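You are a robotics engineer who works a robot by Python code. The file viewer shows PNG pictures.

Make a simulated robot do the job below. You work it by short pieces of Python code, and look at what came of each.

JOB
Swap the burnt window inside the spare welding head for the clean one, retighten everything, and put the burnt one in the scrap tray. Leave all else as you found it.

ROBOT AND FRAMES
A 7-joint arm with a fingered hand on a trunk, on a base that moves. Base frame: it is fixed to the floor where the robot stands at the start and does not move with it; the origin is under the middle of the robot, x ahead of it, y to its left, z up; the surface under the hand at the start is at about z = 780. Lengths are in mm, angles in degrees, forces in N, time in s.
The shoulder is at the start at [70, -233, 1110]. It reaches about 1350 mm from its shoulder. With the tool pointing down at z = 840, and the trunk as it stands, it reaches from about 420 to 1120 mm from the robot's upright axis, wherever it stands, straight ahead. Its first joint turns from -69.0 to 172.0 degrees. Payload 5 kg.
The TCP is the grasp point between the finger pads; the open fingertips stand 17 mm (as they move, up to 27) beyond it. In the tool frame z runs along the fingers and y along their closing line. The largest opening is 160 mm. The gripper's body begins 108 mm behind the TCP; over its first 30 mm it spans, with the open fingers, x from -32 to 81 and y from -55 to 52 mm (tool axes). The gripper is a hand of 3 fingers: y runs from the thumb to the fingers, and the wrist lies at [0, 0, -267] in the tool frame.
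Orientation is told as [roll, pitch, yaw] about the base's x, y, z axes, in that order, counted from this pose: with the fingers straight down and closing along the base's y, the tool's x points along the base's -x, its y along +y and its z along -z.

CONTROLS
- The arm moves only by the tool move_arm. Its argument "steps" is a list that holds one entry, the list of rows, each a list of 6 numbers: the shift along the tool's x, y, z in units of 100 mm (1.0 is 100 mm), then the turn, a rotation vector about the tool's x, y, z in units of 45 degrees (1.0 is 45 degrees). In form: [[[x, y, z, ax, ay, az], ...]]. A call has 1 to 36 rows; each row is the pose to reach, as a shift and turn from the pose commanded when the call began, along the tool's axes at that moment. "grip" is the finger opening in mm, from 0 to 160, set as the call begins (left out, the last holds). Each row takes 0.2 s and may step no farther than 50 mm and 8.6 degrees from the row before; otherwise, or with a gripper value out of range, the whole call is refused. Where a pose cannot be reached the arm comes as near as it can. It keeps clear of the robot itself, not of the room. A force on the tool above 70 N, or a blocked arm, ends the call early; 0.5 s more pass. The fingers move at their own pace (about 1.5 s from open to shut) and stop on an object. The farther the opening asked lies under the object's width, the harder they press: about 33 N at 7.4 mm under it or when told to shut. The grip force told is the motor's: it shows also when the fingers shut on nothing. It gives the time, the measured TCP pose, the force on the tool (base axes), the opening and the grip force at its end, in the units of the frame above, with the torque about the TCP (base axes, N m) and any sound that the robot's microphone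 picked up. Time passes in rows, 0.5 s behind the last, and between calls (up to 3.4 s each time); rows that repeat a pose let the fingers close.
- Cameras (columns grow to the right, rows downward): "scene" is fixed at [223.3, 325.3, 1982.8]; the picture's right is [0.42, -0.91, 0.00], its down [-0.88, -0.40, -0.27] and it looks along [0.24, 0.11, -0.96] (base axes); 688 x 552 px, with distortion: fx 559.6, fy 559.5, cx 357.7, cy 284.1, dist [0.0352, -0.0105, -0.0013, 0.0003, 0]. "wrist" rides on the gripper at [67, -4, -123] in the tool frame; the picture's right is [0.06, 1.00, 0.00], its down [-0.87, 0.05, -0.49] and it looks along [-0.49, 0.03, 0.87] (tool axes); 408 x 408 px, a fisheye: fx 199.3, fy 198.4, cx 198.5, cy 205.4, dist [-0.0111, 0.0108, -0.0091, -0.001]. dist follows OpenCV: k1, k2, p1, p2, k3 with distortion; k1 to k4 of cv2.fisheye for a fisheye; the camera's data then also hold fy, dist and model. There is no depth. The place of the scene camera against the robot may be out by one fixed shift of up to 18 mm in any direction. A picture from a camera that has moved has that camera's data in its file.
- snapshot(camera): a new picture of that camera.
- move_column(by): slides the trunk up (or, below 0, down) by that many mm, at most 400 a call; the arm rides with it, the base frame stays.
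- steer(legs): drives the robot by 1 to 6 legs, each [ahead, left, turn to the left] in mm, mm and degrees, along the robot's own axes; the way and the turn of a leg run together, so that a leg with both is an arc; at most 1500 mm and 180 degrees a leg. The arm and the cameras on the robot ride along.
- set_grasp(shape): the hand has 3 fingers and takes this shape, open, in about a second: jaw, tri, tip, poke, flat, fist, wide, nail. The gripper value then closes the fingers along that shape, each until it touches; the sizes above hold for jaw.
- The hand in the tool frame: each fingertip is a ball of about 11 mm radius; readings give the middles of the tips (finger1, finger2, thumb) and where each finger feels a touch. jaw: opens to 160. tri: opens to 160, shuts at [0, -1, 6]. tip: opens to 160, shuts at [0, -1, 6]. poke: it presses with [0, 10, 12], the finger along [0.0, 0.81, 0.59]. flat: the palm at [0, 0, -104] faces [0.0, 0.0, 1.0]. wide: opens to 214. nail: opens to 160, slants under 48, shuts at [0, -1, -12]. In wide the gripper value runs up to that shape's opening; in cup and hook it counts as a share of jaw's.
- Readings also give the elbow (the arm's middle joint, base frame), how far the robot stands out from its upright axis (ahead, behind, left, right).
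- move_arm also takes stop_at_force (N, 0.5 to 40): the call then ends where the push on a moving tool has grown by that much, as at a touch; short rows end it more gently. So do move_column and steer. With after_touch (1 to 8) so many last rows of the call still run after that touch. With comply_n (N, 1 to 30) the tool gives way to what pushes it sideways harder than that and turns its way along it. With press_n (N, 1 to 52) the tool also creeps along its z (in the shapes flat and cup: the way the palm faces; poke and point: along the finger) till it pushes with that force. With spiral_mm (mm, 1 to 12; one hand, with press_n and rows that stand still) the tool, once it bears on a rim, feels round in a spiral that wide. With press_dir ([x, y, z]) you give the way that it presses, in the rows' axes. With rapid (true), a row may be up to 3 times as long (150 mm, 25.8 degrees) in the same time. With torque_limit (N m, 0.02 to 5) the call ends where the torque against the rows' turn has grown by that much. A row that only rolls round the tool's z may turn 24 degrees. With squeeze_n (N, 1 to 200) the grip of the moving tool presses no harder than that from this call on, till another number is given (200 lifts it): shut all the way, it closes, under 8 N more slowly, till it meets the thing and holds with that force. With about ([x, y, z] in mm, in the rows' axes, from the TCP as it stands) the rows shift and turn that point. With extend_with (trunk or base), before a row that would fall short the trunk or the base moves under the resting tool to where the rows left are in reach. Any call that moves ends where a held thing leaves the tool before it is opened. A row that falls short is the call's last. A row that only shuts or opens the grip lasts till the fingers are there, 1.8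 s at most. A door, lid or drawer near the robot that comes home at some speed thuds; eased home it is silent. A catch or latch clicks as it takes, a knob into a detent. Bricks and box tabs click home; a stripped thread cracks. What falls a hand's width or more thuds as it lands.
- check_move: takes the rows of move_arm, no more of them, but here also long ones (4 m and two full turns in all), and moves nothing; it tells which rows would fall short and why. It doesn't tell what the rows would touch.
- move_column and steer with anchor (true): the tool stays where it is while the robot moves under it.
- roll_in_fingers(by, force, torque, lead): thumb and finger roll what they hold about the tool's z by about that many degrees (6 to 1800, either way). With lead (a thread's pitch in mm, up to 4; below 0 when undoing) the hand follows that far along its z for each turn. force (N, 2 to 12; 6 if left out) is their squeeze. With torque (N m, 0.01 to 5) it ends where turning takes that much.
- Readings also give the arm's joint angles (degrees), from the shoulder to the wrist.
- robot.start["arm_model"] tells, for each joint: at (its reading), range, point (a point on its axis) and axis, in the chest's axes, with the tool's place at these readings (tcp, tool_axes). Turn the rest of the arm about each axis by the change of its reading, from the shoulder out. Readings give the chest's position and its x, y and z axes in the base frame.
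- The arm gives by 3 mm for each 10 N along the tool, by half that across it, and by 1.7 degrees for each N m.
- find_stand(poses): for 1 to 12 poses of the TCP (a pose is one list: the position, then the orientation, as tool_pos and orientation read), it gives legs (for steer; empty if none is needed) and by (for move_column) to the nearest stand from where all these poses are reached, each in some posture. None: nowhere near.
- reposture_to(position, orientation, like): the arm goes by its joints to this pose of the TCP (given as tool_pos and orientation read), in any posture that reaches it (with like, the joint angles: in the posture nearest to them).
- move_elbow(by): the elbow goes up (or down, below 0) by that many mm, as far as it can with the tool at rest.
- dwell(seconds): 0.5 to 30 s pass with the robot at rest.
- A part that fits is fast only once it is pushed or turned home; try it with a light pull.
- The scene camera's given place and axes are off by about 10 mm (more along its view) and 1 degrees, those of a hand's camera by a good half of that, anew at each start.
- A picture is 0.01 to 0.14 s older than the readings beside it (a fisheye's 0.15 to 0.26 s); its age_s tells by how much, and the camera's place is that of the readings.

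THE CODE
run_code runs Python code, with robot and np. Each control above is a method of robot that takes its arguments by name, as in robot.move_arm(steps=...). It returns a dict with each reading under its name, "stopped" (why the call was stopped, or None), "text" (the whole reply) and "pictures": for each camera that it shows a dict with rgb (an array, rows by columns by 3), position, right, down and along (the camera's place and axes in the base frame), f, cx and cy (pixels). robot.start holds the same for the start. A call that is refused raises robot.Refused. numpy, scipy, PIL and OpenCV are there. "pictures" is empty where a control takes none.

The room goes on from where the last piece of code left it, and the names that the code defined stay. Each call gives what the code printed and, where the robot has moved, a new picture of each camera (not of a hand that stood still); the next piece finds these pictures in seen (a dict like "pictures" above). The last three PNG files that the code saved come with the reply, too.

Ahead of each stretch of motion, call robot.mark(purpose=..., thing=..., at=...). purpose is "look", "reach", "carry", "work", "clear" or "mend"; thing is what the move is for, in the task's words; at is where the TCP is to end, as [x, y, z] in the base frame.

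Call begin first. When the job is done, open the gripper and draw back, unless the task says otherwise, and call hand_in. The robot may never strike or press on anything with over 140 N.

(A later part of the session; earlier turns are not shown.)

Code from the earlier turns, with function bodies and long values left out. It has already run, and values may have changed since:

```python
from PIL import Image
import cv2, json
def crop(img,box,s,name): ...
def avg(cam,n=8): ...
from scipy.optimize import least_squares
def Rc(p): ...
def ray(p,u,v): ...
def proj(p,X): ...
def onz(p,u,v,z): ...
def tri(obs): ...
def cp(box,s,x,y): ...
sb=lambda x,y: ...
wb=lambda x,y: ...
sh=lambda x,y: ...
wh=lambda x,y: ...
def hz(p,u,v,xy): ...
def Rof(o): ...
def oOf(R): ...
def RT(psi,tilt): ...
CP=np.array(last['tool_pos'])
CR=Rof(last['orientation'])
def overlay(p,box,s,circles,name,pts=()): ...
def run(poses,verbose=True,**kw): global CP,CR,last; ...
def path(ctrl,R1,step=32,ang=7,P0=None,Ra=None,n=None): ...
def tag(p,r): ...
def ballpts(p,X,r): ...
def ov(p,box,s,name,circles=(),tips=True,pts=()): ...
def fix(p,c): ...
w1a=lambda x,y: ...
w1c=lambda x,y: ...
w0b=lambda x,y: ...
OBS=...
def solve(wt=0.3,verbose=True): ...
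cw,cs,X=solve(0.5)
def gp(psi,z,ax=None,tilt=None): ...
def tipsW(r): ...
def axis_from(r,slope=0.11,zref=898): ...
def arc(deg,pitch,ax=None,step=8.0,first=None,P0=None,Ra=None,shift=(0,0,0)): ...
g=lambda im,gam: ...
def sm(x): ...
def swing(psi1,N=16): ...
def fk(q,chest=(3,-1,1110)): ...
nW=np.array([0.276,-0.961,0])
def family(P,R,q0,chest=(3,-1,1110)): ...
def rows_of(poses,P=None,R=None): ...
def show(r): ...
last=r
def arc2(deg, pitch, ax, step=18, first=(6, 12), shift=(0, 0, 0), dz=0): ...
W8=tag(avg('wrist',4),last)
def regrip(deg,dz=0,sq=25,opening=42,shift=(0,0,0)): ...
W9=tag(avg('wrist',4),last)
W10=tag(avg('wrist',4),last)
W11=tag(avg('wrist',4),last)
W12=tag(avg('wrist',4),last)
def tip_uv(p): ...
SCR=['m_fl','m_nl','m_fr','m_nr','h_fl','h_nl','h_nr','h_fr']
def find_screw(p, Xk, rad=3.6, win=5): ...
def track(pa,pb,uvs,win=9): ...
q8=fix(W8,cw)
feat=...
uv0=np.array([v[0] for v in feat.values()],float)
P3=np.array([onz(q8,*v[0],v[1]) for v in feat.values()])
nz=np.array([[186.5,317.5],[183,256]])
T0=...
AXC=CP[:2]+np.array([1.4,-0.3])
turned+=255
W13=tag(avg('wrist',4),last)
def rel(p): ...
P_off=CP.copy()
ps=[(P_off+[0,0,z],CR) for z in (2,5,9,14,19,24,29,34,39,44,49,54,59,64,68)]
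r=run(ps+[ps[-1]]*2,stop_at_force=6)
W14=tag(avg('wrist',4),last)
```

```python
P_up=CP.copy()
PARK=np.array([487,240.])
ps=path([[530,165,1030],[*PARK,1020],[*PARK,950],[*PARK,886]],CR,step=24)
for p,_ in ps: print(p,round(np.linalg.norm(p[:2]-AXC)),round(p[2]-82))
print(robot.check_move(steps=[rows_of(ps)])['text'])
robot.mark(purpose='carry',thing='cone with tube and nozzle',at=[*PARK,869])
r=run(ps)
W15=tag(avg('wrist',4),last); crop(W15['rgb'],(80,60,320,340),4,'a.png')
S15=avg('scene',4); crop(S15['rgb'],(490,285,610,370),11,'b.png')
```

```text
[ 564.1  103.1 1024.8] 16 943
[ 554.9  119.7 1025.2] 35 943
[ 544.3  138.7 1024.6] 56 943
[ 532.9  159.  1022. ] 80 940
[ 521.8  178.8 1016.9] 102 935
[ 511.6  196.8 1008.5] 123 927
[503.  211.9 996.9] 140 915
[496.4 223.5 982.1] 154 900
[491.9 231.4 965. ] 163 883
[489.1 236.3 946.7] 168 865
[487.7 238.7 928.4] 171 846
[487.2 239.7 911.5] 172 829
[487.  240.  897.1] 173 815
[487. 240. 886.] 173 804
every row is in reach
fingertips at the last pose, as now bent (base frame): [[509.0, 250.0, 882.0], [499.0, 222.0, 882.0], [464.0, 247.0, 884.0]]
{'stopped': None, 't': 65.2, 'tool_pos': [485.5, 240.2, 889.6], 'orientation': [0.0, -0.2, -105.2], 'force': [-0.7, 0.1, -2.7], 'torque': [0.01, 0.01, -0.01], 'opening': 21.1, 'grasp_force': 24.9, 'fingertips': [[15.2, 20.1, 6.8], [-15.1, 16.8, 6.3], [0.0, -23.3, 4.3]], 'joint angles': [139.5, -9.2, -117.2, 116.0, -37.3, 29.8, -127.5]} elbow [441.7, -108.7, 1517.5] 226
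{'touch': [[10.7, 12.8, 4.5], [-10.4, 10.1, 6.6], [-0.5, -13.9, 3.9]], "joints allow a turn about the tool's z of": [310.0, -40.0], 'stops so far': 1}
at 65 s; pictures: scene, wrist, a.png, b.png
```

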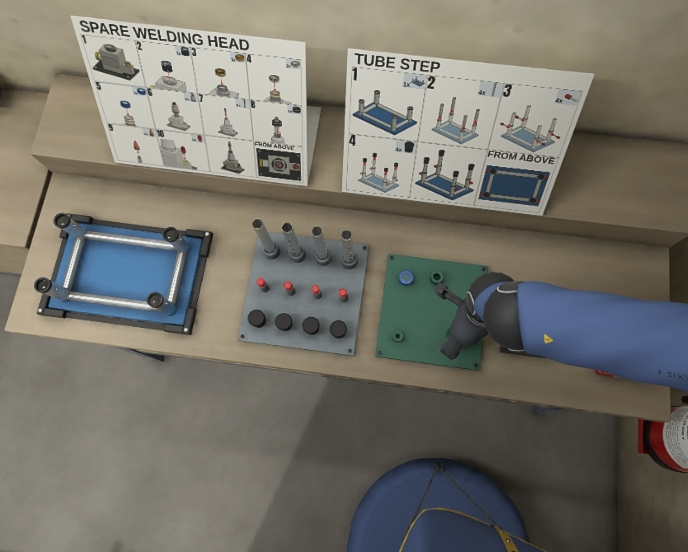

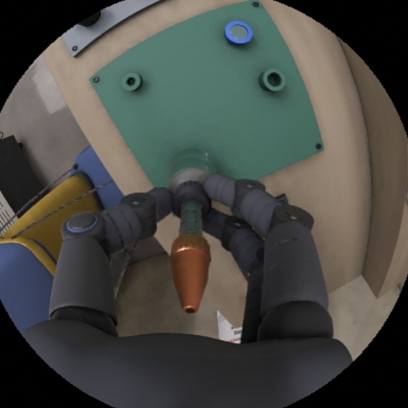

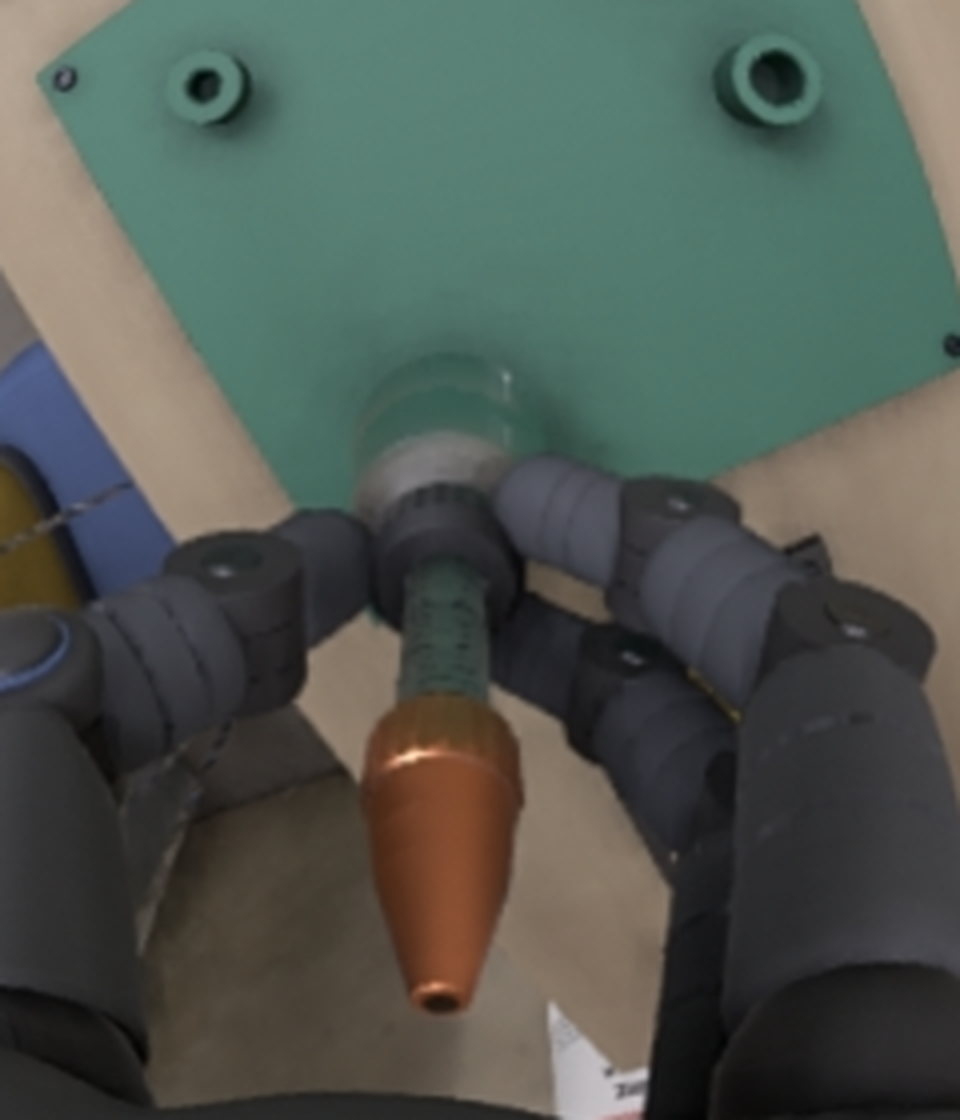

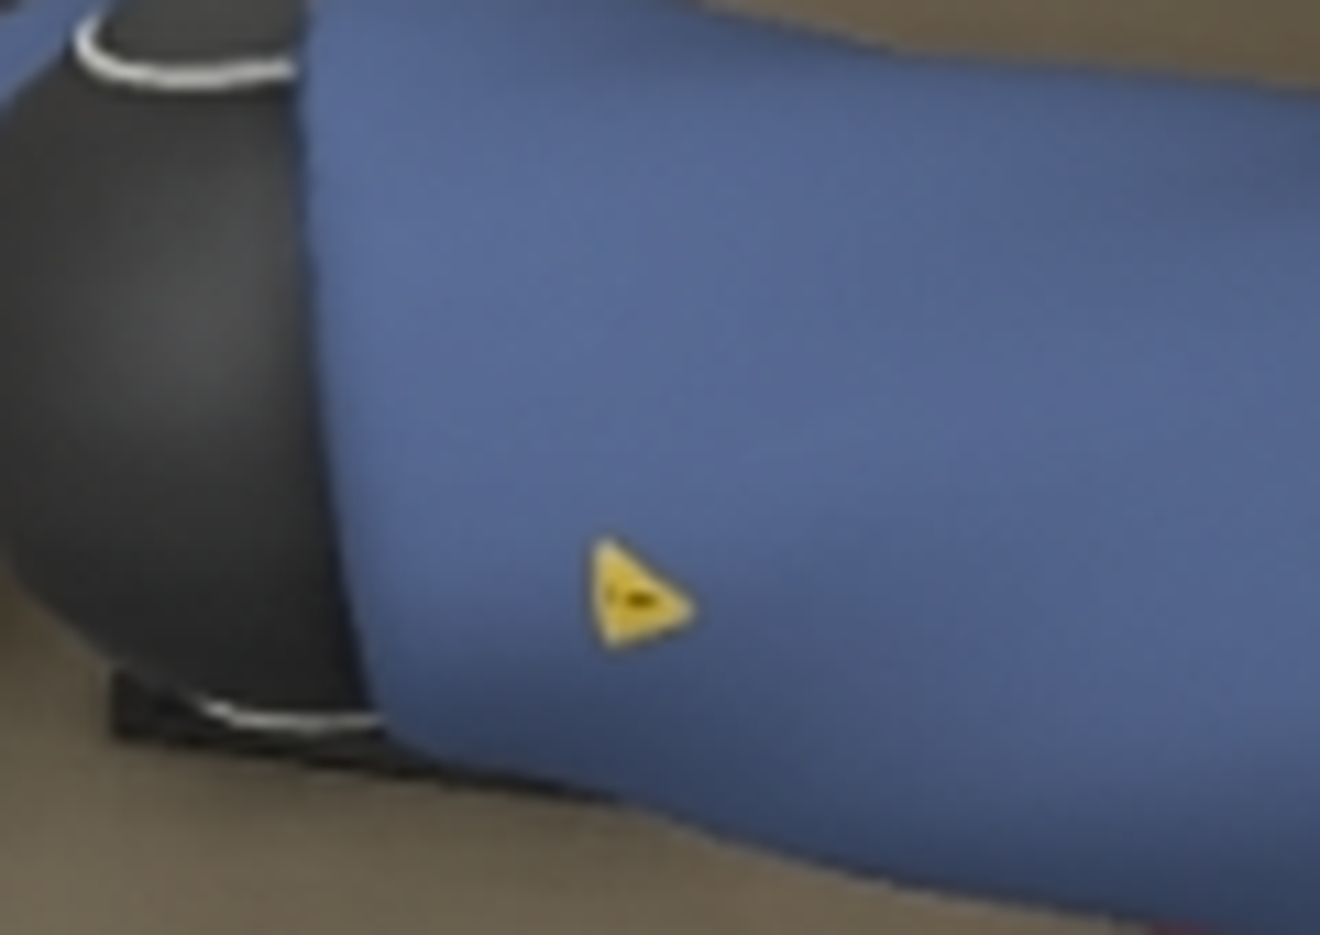

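```python
P_hov=CP.copy(); m_hov=np.array(last['tool_pos'])
ps=[(P_hov-[0,0,z],CR) for z in (4,8,11,13.5,15.5,17,18.5,20,21.5,23,24.5,26,27.5,29,31,33)]
r=run(ps,stop_at_force=2.5)
W16=tag(avg('wrist',4),last); crop(W16['rgb'],(80,60,320,340),4,'a.png')
```

```text
{'stopped': "stopped in row 9: the force on the tool changed by as much as was asked; the commanded pose now lies on the row's line, as far along as the tool got", 't': 67.7, 'tool_pos': [486.4, 241.9, 868.8], 'orientation': [0.0, -0.1, -105.2], 'force': [0.2, 0.0, -3.5], 'torque': [0.02, -0.01, -0.03], 'opening': 21.4, 'grasp_force': 24.3, 'fingertips': [[15.2, 19.6, 4.9], [-15.1, 16.8, 6.3], [0.0, -23.3, 4.3]], 'joint angles': [138.0, -10.1, -118.0, 116.0, -37.2, 28.0, -127.4]} elbow [444.8, -103.4, 1504.3] 222
{'touch': [[11.8, 12.8, 5.2], [-10.9, 11.4, 5.2], [-1.4, -13.4, 4.3]], "joints allow a turn about the tool's z of": [310.0, -40.0], 'stops so far': 1, 'stopped in row 9': "the force on the tool changed by as much as was asked; the commanded pose now lies on the row's line, as far along as the tool got"}
at 68 s; pictures: scene, wrist, a.png
```

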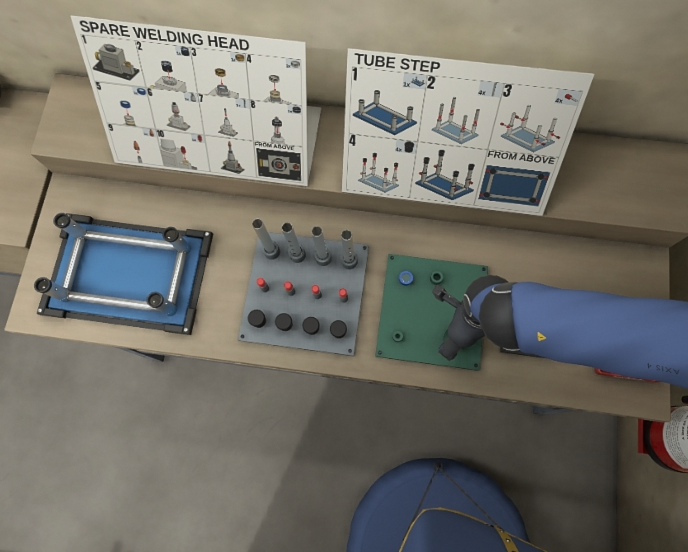

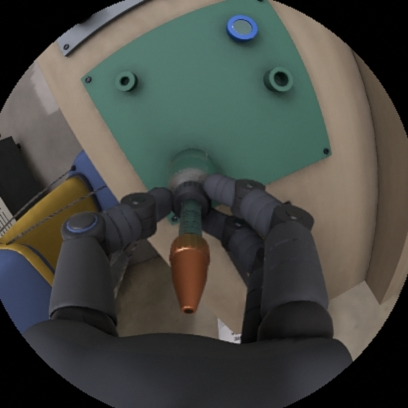

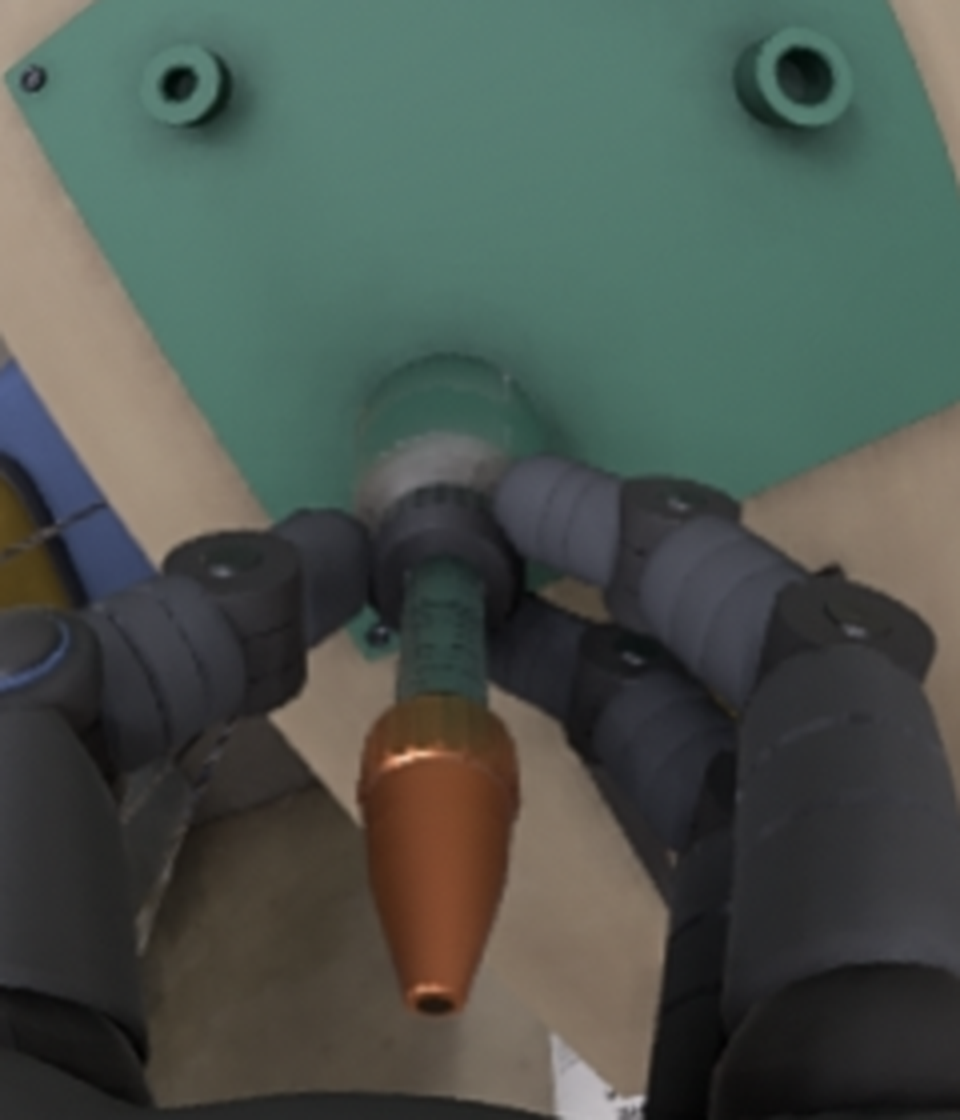

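```python
P_park=CP-[0,0,0.7]; R_park=CR.copy(); m_park=np.array(last['tool_pos'])
run([(P_park,CR)],verbose=False)
robot.mark(purpose='clear',thing='cone with tube and nozzle',at=(CP+[0,0,120]).tolist())
r=run([(CP,CR)]*1,grip=52,verbose=False)
W17=tag(avg('wrist',4),last)
ps=path([[*CP[:2],960],[*CP[:2],1030],[530,170,1010],[560,115,985]],CR,step=28)
for p,_ in ps: print(p,round(np.linalg.norm(p[:2]-P_park[:2])))
robot.mark(purpose='reach',thing='burnt window',at=[571.5,90.5,925])
r=run(ps)
W18=tag(avg('wrist',6),last); crop(W18['rgb'],(130,110,270,250),8,'a.png')
crop(W17['rgb'],(210,0,300,60),12,'b.png')
```

```text
[486.4 241.8 888.6] 0
[486.8 241.3 914.5] 1
[488.2 238.9 942.2] 3
[491.6 233.3 967.6] 10
[497.7 223.1 987.4] 22
[506.8 207.7 999.7] 40
[ 518.3  188.2 1004.3] 62
[ 530.9  166.6 1002.6] 87
[542.9 145.6 997.1] 112
[552.9 127.8 990.6] 132
[560. 115. 985.] 147
{'stopped': None, 't': 72.8, 'tool_pos': [561.5, 114.1, 985.2], 'orientation': [-0.1, 0.1, -105.0], 'force': [-0.3, -0.4, -0.8], 'torque': [0.03, 0.02, 0.0], 'opening': 51.7, 'grasp_force': 0.1, 'fingertips': [[14.7, 36.5, 7.5], [-15.0, 36.6, 6.0], [0.5, -38.0, 4.2]], 'joint angles': [145.8, 4.6, -123.2, 117.7, -40.0, 37.7, -141.4]} elbow [405.2, -245.2, 1563.6] 347
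{"joints allow a turn about the tool's z of": [320.0, -30.0], 'stops so far': 1}
at 73 s; pictures: scene, wrist, a.png, b.png
```

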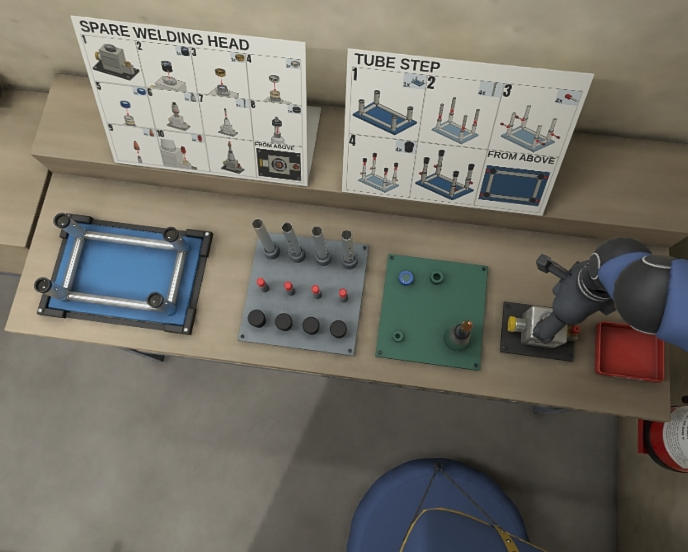

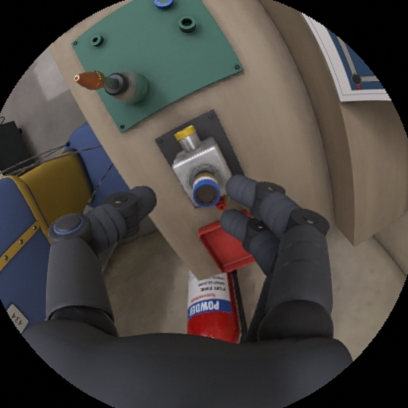

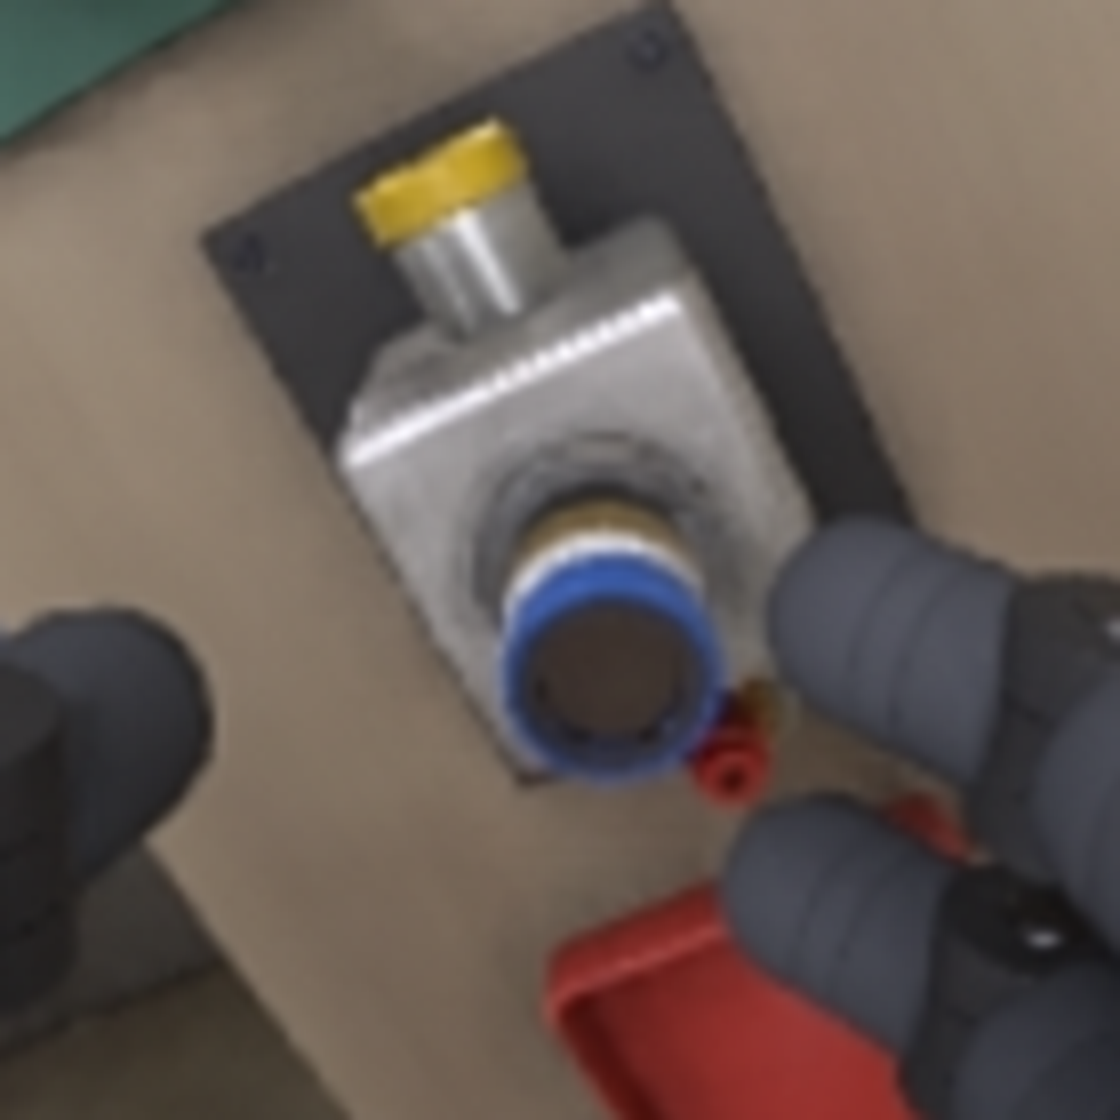

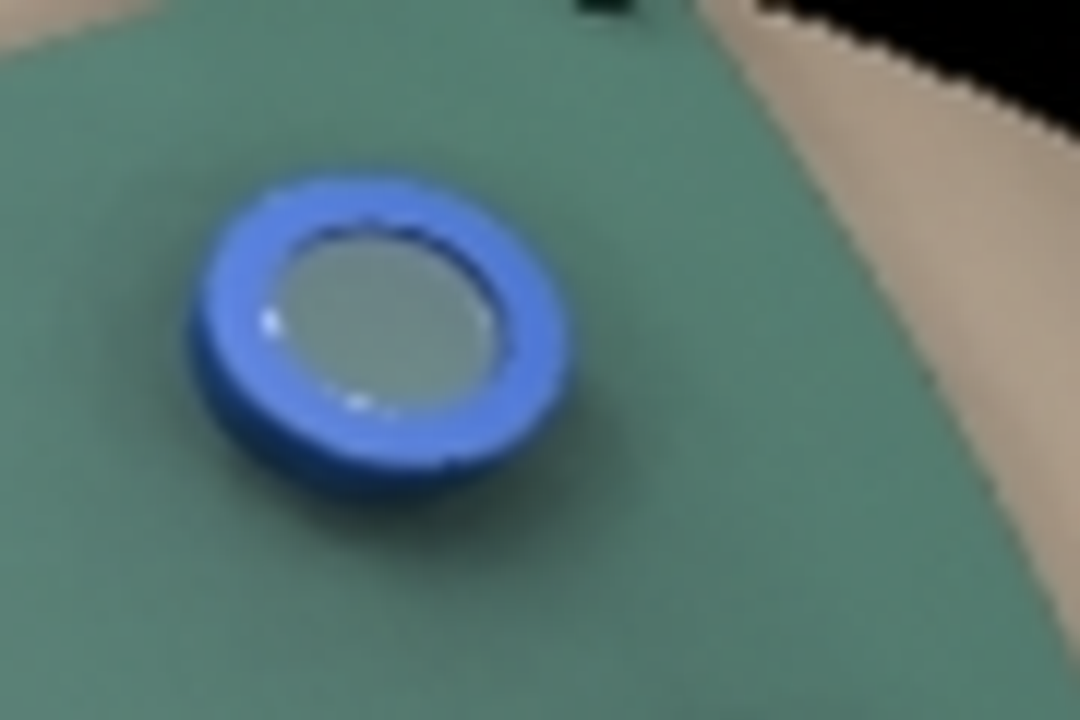

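```python
WS={i:globals()['W%d'%i] for i in (0,1,2,3,4,5,6,7,8,13,14,15,16,17,18)}
def patch(p,Xk):
    g=np.arange(-12,12.01,0.25);gx,gy=np.meshgrid(g,g)
    P=np.stack([Xk[0]+gx.ravel(),Xk[1]+gy.ravel(),np.full(gx.size,Xk[2])],1)
    uv=proj(p,P).astype(np.float32).reshape(*gx.shape,2)
    return cv2.remap(p['rgb'],uv[...,0],uv[...,1],cv2.INTER_CUBIC)
def det(p,Xk,kind):
    pat=patch(p,Xk); G=pat[...,1].astype(np.float32)
    g=np.arange(-5,5.01,0.25);rr=np.hypot(*np.meshgrid(g,g))
    if kind=='m': T=-(rr<3.4).astype(np.float32)
    elif kind=='h': T=-np.exp(-((rr-2.9)/0.8)**2).astype(np.float32)
    else:
        g=np.arange(-8,8.01,0.25);rr=np.hypot(*np.meshgrid(g,g));T=-(rr<(6.5 if kind=='B' else 4.3)).astype(np.float32)
    T=cv2.GaussianBlur(T,(0,0),2.5)
    M=cv2.matchTemplate(G,T,cv2.TM_CCOEFF_NORMED);_,mx,_,l=cv2.minMaxLoc(M);h=T.shape[0]//2
    d=(np.array(l)+h-48)*0.25
    return proj(p,Xk+[d[0],d[1],0])[0],mx,pat,np.array(l)+h
KS=SCR+['sockB','sockS']
DET={};tiles=[]
for i,p in WS.items():
    q=fix(p,cw); row=[]
    for k in KS:
        uv,mx,pat,l=det(q,X[k],k[0] if k[0]!='s' else k[-1]); ok=mx>(0.72 if k[0]!='h' else 0.42) and np.hypot(uv[0]-198.5,uv[1]-205)<222 and 4<uv.min() and uv.max()<404
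        t=(255*(pat/255.)**0.6).astype(np.uint8).copy()
        if ok: DET[i,k]=uv; cv2.drawMarker(t,tuple(int(v) for v in l),(255,0,0),cv2.MARKER_CROSS,8,1)
        cv2.putText(t,'%d %s'%(i,k),(2,12),0,0.4,(255,255,0),1); row.append(t)
    tiles.append(np.vstack(row))
Image.fromarray(np.hstack(tiles)).save('a.png')
```

```text
at 73 s; pictures: a.png
```

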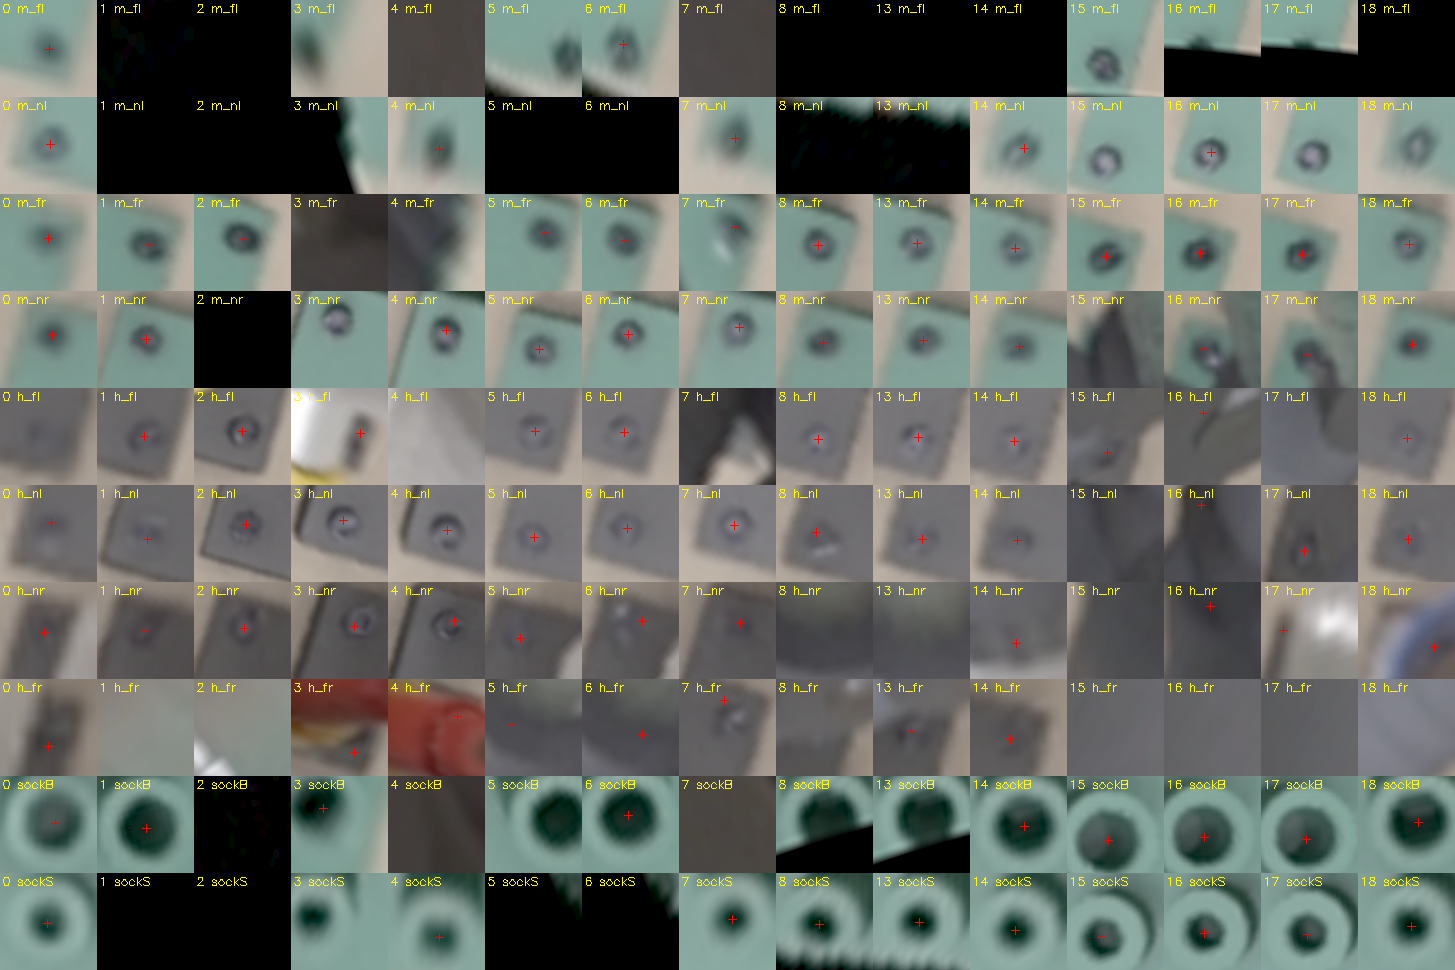

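```python
bad=[(3,'h_fl'),(16,'h_fl'),(0,'h_nl'),(16,'h_nl'),(8,'h_nl'),(16,'m_nr'),(4,'m_nr'),(7,'m_fr'),(3,'sockB')]+[(i,'h_fr') for i in WS]+[(i,'h_nr') for i in WS if i not in(1,2)]
for b in bad: DET.pop(b,None)
def man(i,k,px,py):
    col=list(WS).index(i);row=KS.index(k); d=(np.array([px-97*col,py-97*row])-48)*0.25
    DET[i,k]=proj(fix(WS[i],cw),X[k]+[d[0],d[1],0])[0]
for a in [(15,'m_fl',1104,65),(15,'m_nl',1105,161),(17,'m_nl',1312,156),(18,'m_nl',1418,146),(1,'m_fr',147,245),(5,'m_fr',545,235),(3,'m_nr',337,320),(4,'m_nr',445,335),(3,'h_nr',361,622),(4,'h_nr',449,624),(7,'h_fr',730,717),(14,'h_fr',1018,733),(5,'sockB',557,820),(5,'m_fl',566,55)]: man(*a)
for k in('h_fl','h_nl','h_nr','h_fr','tip'): DET[0,k]=np.array(OBS[k][0][1])
DET[1,'tip']=np.array(OBS['tip'][1][1]); DET[5,'tip']=np.array(cp((80,100),5,523,1094))
def bundle():
    ids=list(WS); names=KS+['tip']; X0=np.array([X[k] for k in names]); nv=len(ids)
    def res(x,ret=False):
        c=x[:6];D=x[6:6+6*nv].reshape(-1,6);Xs=dict(zip(names,x[6+6*nv:].reshape(-1,3)));r=[];Q={}
        for j,i in enumerate(ids):
            q=fix(WS[i],c+D[j]);Q[i]=q;ks=[k for k in names if (i,k) in DET]
            r+=list(((proj(q,[Xs[k] for k in ks])-np.array([DET[i,k] for k in ks]))/0.35).ravel())
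        n=len(r)
        r+=list((D[:,:3]/0.8).ravel())+list((D[:,3:]/0.12).ravel())+list(c[:3]/5)+list(c[3:]/0.6)
        for g in (['m_fl','m_nl','m_fr','m_nr'],['h_fl','h_nl','h_fr','h_nr']):
            z=np.array([Xs[k][2] for k in g]); r+=list((z-z.mean())/0.4); r+=list((Xs[g[0]]+Xs[g[3]]-Xs[g[1]]-Xs[g[2]])[:2]/0.3)
            a=Xs[g[0]]-Xs[g[1]];b=Xs[g[0]]-Xs[g[2]]; r.append(a@b/np.linalg.norm(a)/0.3)
        r+=list(((Xs['h_fl']+Xs['h_nr'])/2-Xs['tip'])[:2]/0.5)
        return (Xs,Q,D,np.array(r[:n])*0.35) if ret else np.array(r)
    s=least_squares(res,np.r_[cw,np.zeros(6*nv),X0.ravel()],loss='soft_l1')
    Xs,Q,D,e=res(s.x,True); print('cw',s.x[:6].round(2).tolist(),'rms',e.std().round(2)); print(Xs)
    return s.x[:6],Xs,Q,D
cw2,X2,QV,D=bundle()
print(D)
print('plate centre',(X2['h_fl']+X2['h_nr'])/2)
```

```text
cw [6.71, -0.7, -9.36, 0.76, 0.28, -0.61] rms 0.32
{'m_fl': array([598.2, 437.6, 788.4]), 'm_nl': array([394.6, 378.6, 788.2]), 'm_fr': array([654.2, 243.8, 788.4]), 'm_nr': array([450.6, 184.8, 788.4]), 'h_fl': array([598.6, 167.4, 786.9]), 'h_nl': array([510.2, 141.6, 787. ]), 'h_nr': array([547.5,  14.6, 787. ]), 'h_fr': array([635.8,  40.4, 787. ]), 'sockB': array([591.5, 331.2, 806.8]), 'sockS': array([439.9, 358. , 798.3]), 'tip': array([ 573.1,   92. , 1037.5])}
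[[ 0.1  0.6 -0.7  0.   0.   0. ]
 [-0.7 -0.4  1.1 -0.  -0.  -0.1]
 [-0.1 -0.7 -0.3  0.  -0.1 -0. ]
 [ 0.4 -0.   0.8 -0.  -0.1  0.3]
 [ 0.1 -0.9  0.4  0.  -0.1  0. ]
 [-0.2 -0.3  0.3 -0.   0.3 -1.2]
 [ 0.2  0.1 -0.1  0.  -0.   0.1]
 [ 0.   0.5 -0.4 -0.   0.  -0. ]
 [ 0.3 -0.3 -0.2  0.   0.   0. ]
 [-0.1 -0.2 -0.5  0.  -0.   0. ]
 [ 0.2  0.3 -0.1 -0.   0.  -0. ]
 [ 0.7  0.1  1.3 -0.1  0.   0.1]
 [ 0.2  0.4 -0.4 -0.   0.   0. ]
 [-0.5  0.8  0.  -0.  -0.  -0.1]
 [-0.6 -0.  -0.3  0.  -0.  -0.2]]
plate centre [573.   91.  786.9]
at 73 s; pictures: none, as the robot has not moved
```

```python
from scipy.spatial import ConvexHull
def blue_contour(p,uv,rad=22,thr=0.5):
    u0,v0=int(uv[0])-rad,int(uv[1])-rad; u0=max(u0,0);v0=max(v0,0)
    im=cv2.resize(p['rgb'][v0:v0+2*rad,u0:u0+2*rad].astype(np.float32),None,fx=6,fy=6,interpolation=cv2.INTER_CUBIC)
    b=(im[...,2]-im[...,1])/(im.sum(2)+30)
    m=(b>0.075).astype(np.uint8)
    cs_,_=cv2.findContours(m,cv2.RETR_EXTERNAL,cv2.CHAIN_APPROX_NONE); c=max(cs_,key=cv2.contourArea)[:,0]
    return (c[::6]+0.5)/6-0.5+[u0,v0]
A=np.linspace(0,2*np.pi,60,endpoint=False)
def cyl_d(q,pts,x,y,z0,z1,r):
    P=np.vstack([np.stack([x+r*np.cos(A),y+r*np.sin(A),np.full_like(A,z)],1) for z in(z0,z1)])
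    E=ConvexHull(proj(q,P)).equations
    return (pts@E[:,:2].T+E[:,2]).max(1)
views=[0,3,5,6,15,16,17]
CT={i:blue_contour(QV[i],proj(QV[i],[564,391,795])[0]) for i in views}
s=least_squares(lambda x:np.concatenate([cyl_d(QV[i],CT[i],*x) for i in views]),[564,391,787,799,15],loss='soft_l1',f_scale=0.3); print('clean',s.x,np.abs(s.fun).mean()); CW=s.x
c18=blue_contour(QV[18],(206,193))
for axx in ([573,91.3],[571.7,90.3]):
    s=least_squares(lambda x:cyl_d(QV[18],c18,axx[0],axx[1],*x),[910,922,15],loss='soft_l1',f_scale=0.3); print('burnt',s.x,np.abs(s.fun).mean())
s=least_squares(lambda x:cyl_d(QV[18],c18,x[0],x[1],x[2],x[2]+CW[3]-CW[2],CW[4]),[573,91,910],loss='soft_l1',f_scale=0.3); print('burnt',s.x,np.abs(s.fun).mean()); BW=s.x
ov(QV[18],(130,110,270,250),8,'a.png',[(BW[0],BW[1],BW[2],CW[4]),(BW[0],BW[1],BW[2]+CW[3]-CW[2],CW[4]),(573,91.3,868,22),(573,91.3,876,22)])
ov(QV[3],(320,165,380,215),16,'b.png',[(*CW[:3],CW[4]),(*CW[:2],CW[3],CW[4])],tips=False)
ov(QV[17],(210,0,300,60),12,'c.png',[(*CW[:3],CW[4]),(*CW[:2],CW[3],CW[4])],tips=False)
```

```text
clean [564.8 391.  793.3 802.6  15.4] 0.4048528698512032
burnt [906.6 917.1  15.2] 0.4466376861181123
burnt [907.6 912.   16.7] 1.0332924559106555
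burnt [573.6  91.3 907.6] 0.305703921984145
at 73 s; pictures: a.png, b.png, c.png
```

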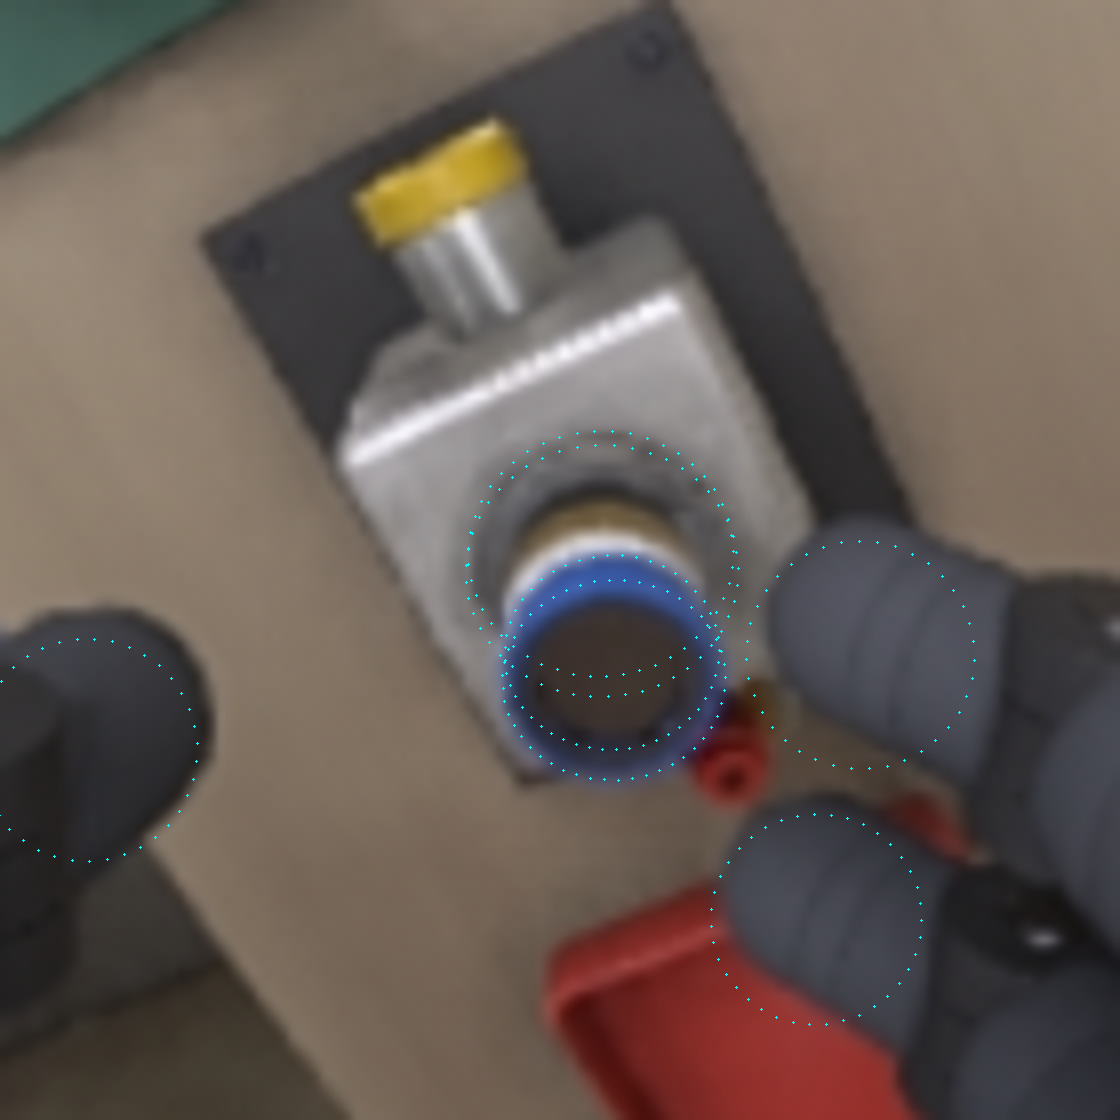

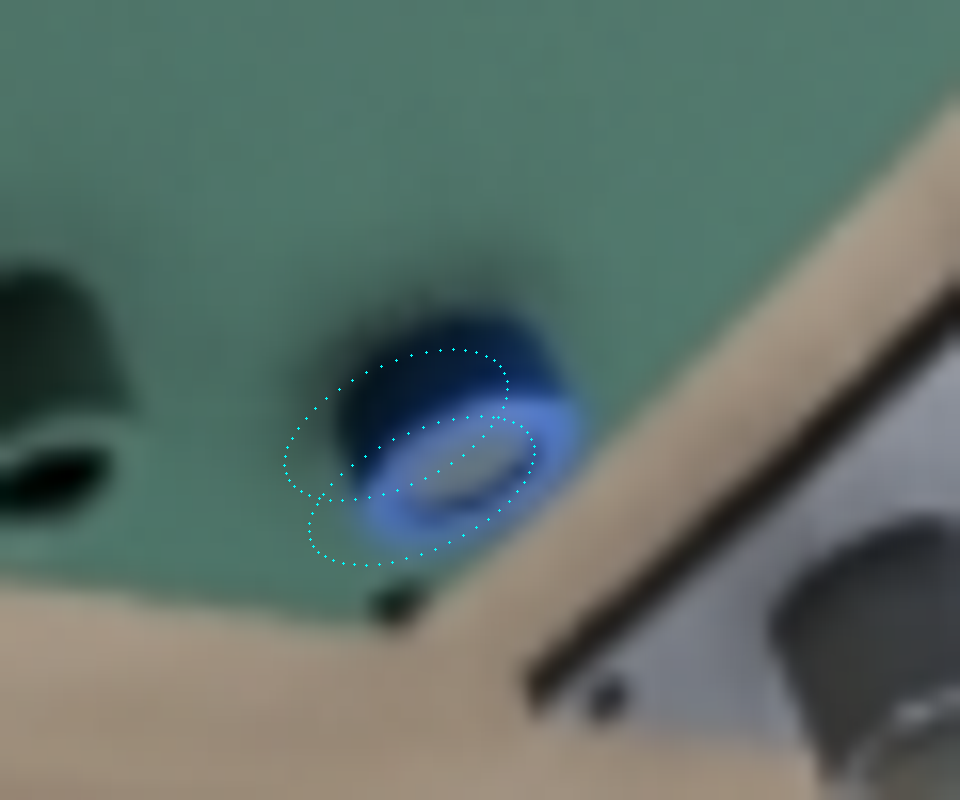

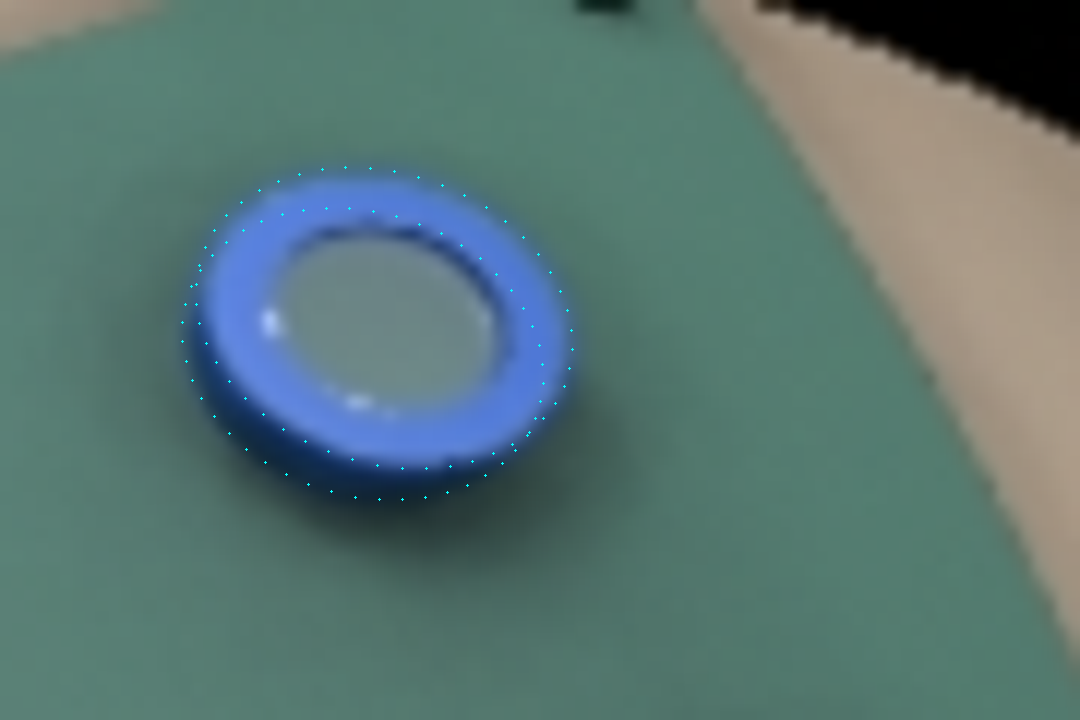

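```python
for i in (8,13,14,18): print(i,QV[i]['position'],WS[i]['tp'],oOf(WS[i]['tR']))
camoff={i:WS[i]['tR'].T@(QV[i]['position']-WS[i]['tp']) for i in WS}; CO=np.mean(list(camoff.values()),0); print(CO)
def true_tp(q,R): return q['position']-R@CO
RH=RT(255,0)
for i in (8,13,14,18): print(i,true_tp(QV[i],RH))
t8=true_tp(QV[8],RH); t18=true_tp(QV[18],RH)
tgt=CP+np.array([*(t8-t18)[:2],918.3-t18[2]]); print(CP,tgt)
robot.mark(purpose='reach',thing='burnt window',at=tgt.tolist())
r=run(path([[*tgt[:2],965],[*tgt[:2],945],tgt],CR,step=16),grip=46)
W19=tag(avg('wrist',6),last)
def locate(p,keys=('m_fl','m_nl','m_fr','m_nr','h_fl','h_nl','sockB','sockS'),verbose=True):
    q=fix(p,cw2);ks=[];uvs=[]
    for k in keys:
        uv,mx,pat,l=det(q,X2[k],k[0] if k[0]!='s' else k[-1])
        if mx>(0.66 if k[0]!='h' else 0.5) and np.hypot(uv[0]-198.5,uv[1]-205)<212 and 8<uv.min() and uv.max()<400: ks.append(k);uvs.append(uv)
    P=[X2[k] for k in ks]
    s=least_squares(lambda d:np.r_[((proj(fix(p,cw2+d),P)-uvs)/0.3).ravel(),d[:3]/0.9,d[3:]/0.12],np.zeros(6),loss='soft_l1')
    q=fix(p,cw2+s.x)
    if verbose: print('locate',ks,np.abs(proj(q,P)-uvs).max(1).round(2).tolist(),s.x.round(2).tolist())
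    return q
q19=locate(W19); print(true_tp(q19,RH))
ov(q19,(120,120,270,270),7,'a.png',[(573.3,91.3,905.5,15),(573.3,91.3,917.5,15)])
c=blue_contour(q19,proj(q19,[573,91,912])[0],rad=32)
s=least_squares(lambda x:cyl_d(q19,c,x[0],x[1],x[2],x[3],15.3),[573,91,906,917],loss='soft_l1',f_scale=0.3); print(s.x,np.abs(s.fun).mean())
s=least_squares(lambda x:np.r_[cyl_d(q19,c,*x),cyl_d(QV[18],c18,*x)],[573,91,906,917,15],loss='soft_l1',f_scale=0.3); print(s.x,np.abs(s.fun).mean())
```

```text
8 [ 592.6  162.7 1078.8] [571.2  93.  948.6] [  -0.3    0.  -105. ]
13 [ 592.5  162.  1086.3] [570.6  90.5 957.4] [   0.1   -0.3 -105. ]
14 [ 592.6  161.5 1155.5] [ 572.2   92.3 1025.7] [   0.    -0.1 -105.2]
18 [ 583.7  185.8 1115.4] [561.5 114.1 985.2] [  -0.1    0.1 -105. ]
[  72.6    2.8 -130.4]
8 [571.1  93.3 948.3]
13 [571.   92.5 955.9]
14 [ 571.1   92.1 1025. ]
18 [562.2 116.4 985. ]
[560. 115. 985.] [568.9  91.9 918.3]
{'stopped': None, 't': 74.3, 'tool_pos': [569.3, 92.4, 918.2], 'orientation': [0.0, -0.2, -105.3], 'force': [0.0, 0.2, -0.9], 'torque': [0.0, -0.01, 0.01], 'opening': 47.2, 'grasp_force': 0.0, 'fingertips': [[15.4, 32.9, 6.3], [-15.3, 32.6, 5.4], [-0.5, -34.3, 3.7]], 'joint angles': [141.6, 4.1, -127.1, 120.2, -38.2, 30.5, -141.8]} elbow [432.7, -243.9, 1536.4] 354
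{"joints allow a turn about the tool's z of": [320.0, -30.0], 'stops so far': 1}
locate ['m_fr', 'm_nr', 'h_nl'] [0.05, 0.2, 0.22] [0.79, 0.04, 0.02, 0.0, 0.04, 0.01]
[569.8  93.2 917.5]
[573.4  93.  910.2 919.1] 0.34947120695734485
[573.5  92.8 910.  918.9  15.3] 0.4061227249075669
at 74 s; pictures: scene, wrist, a.png
```

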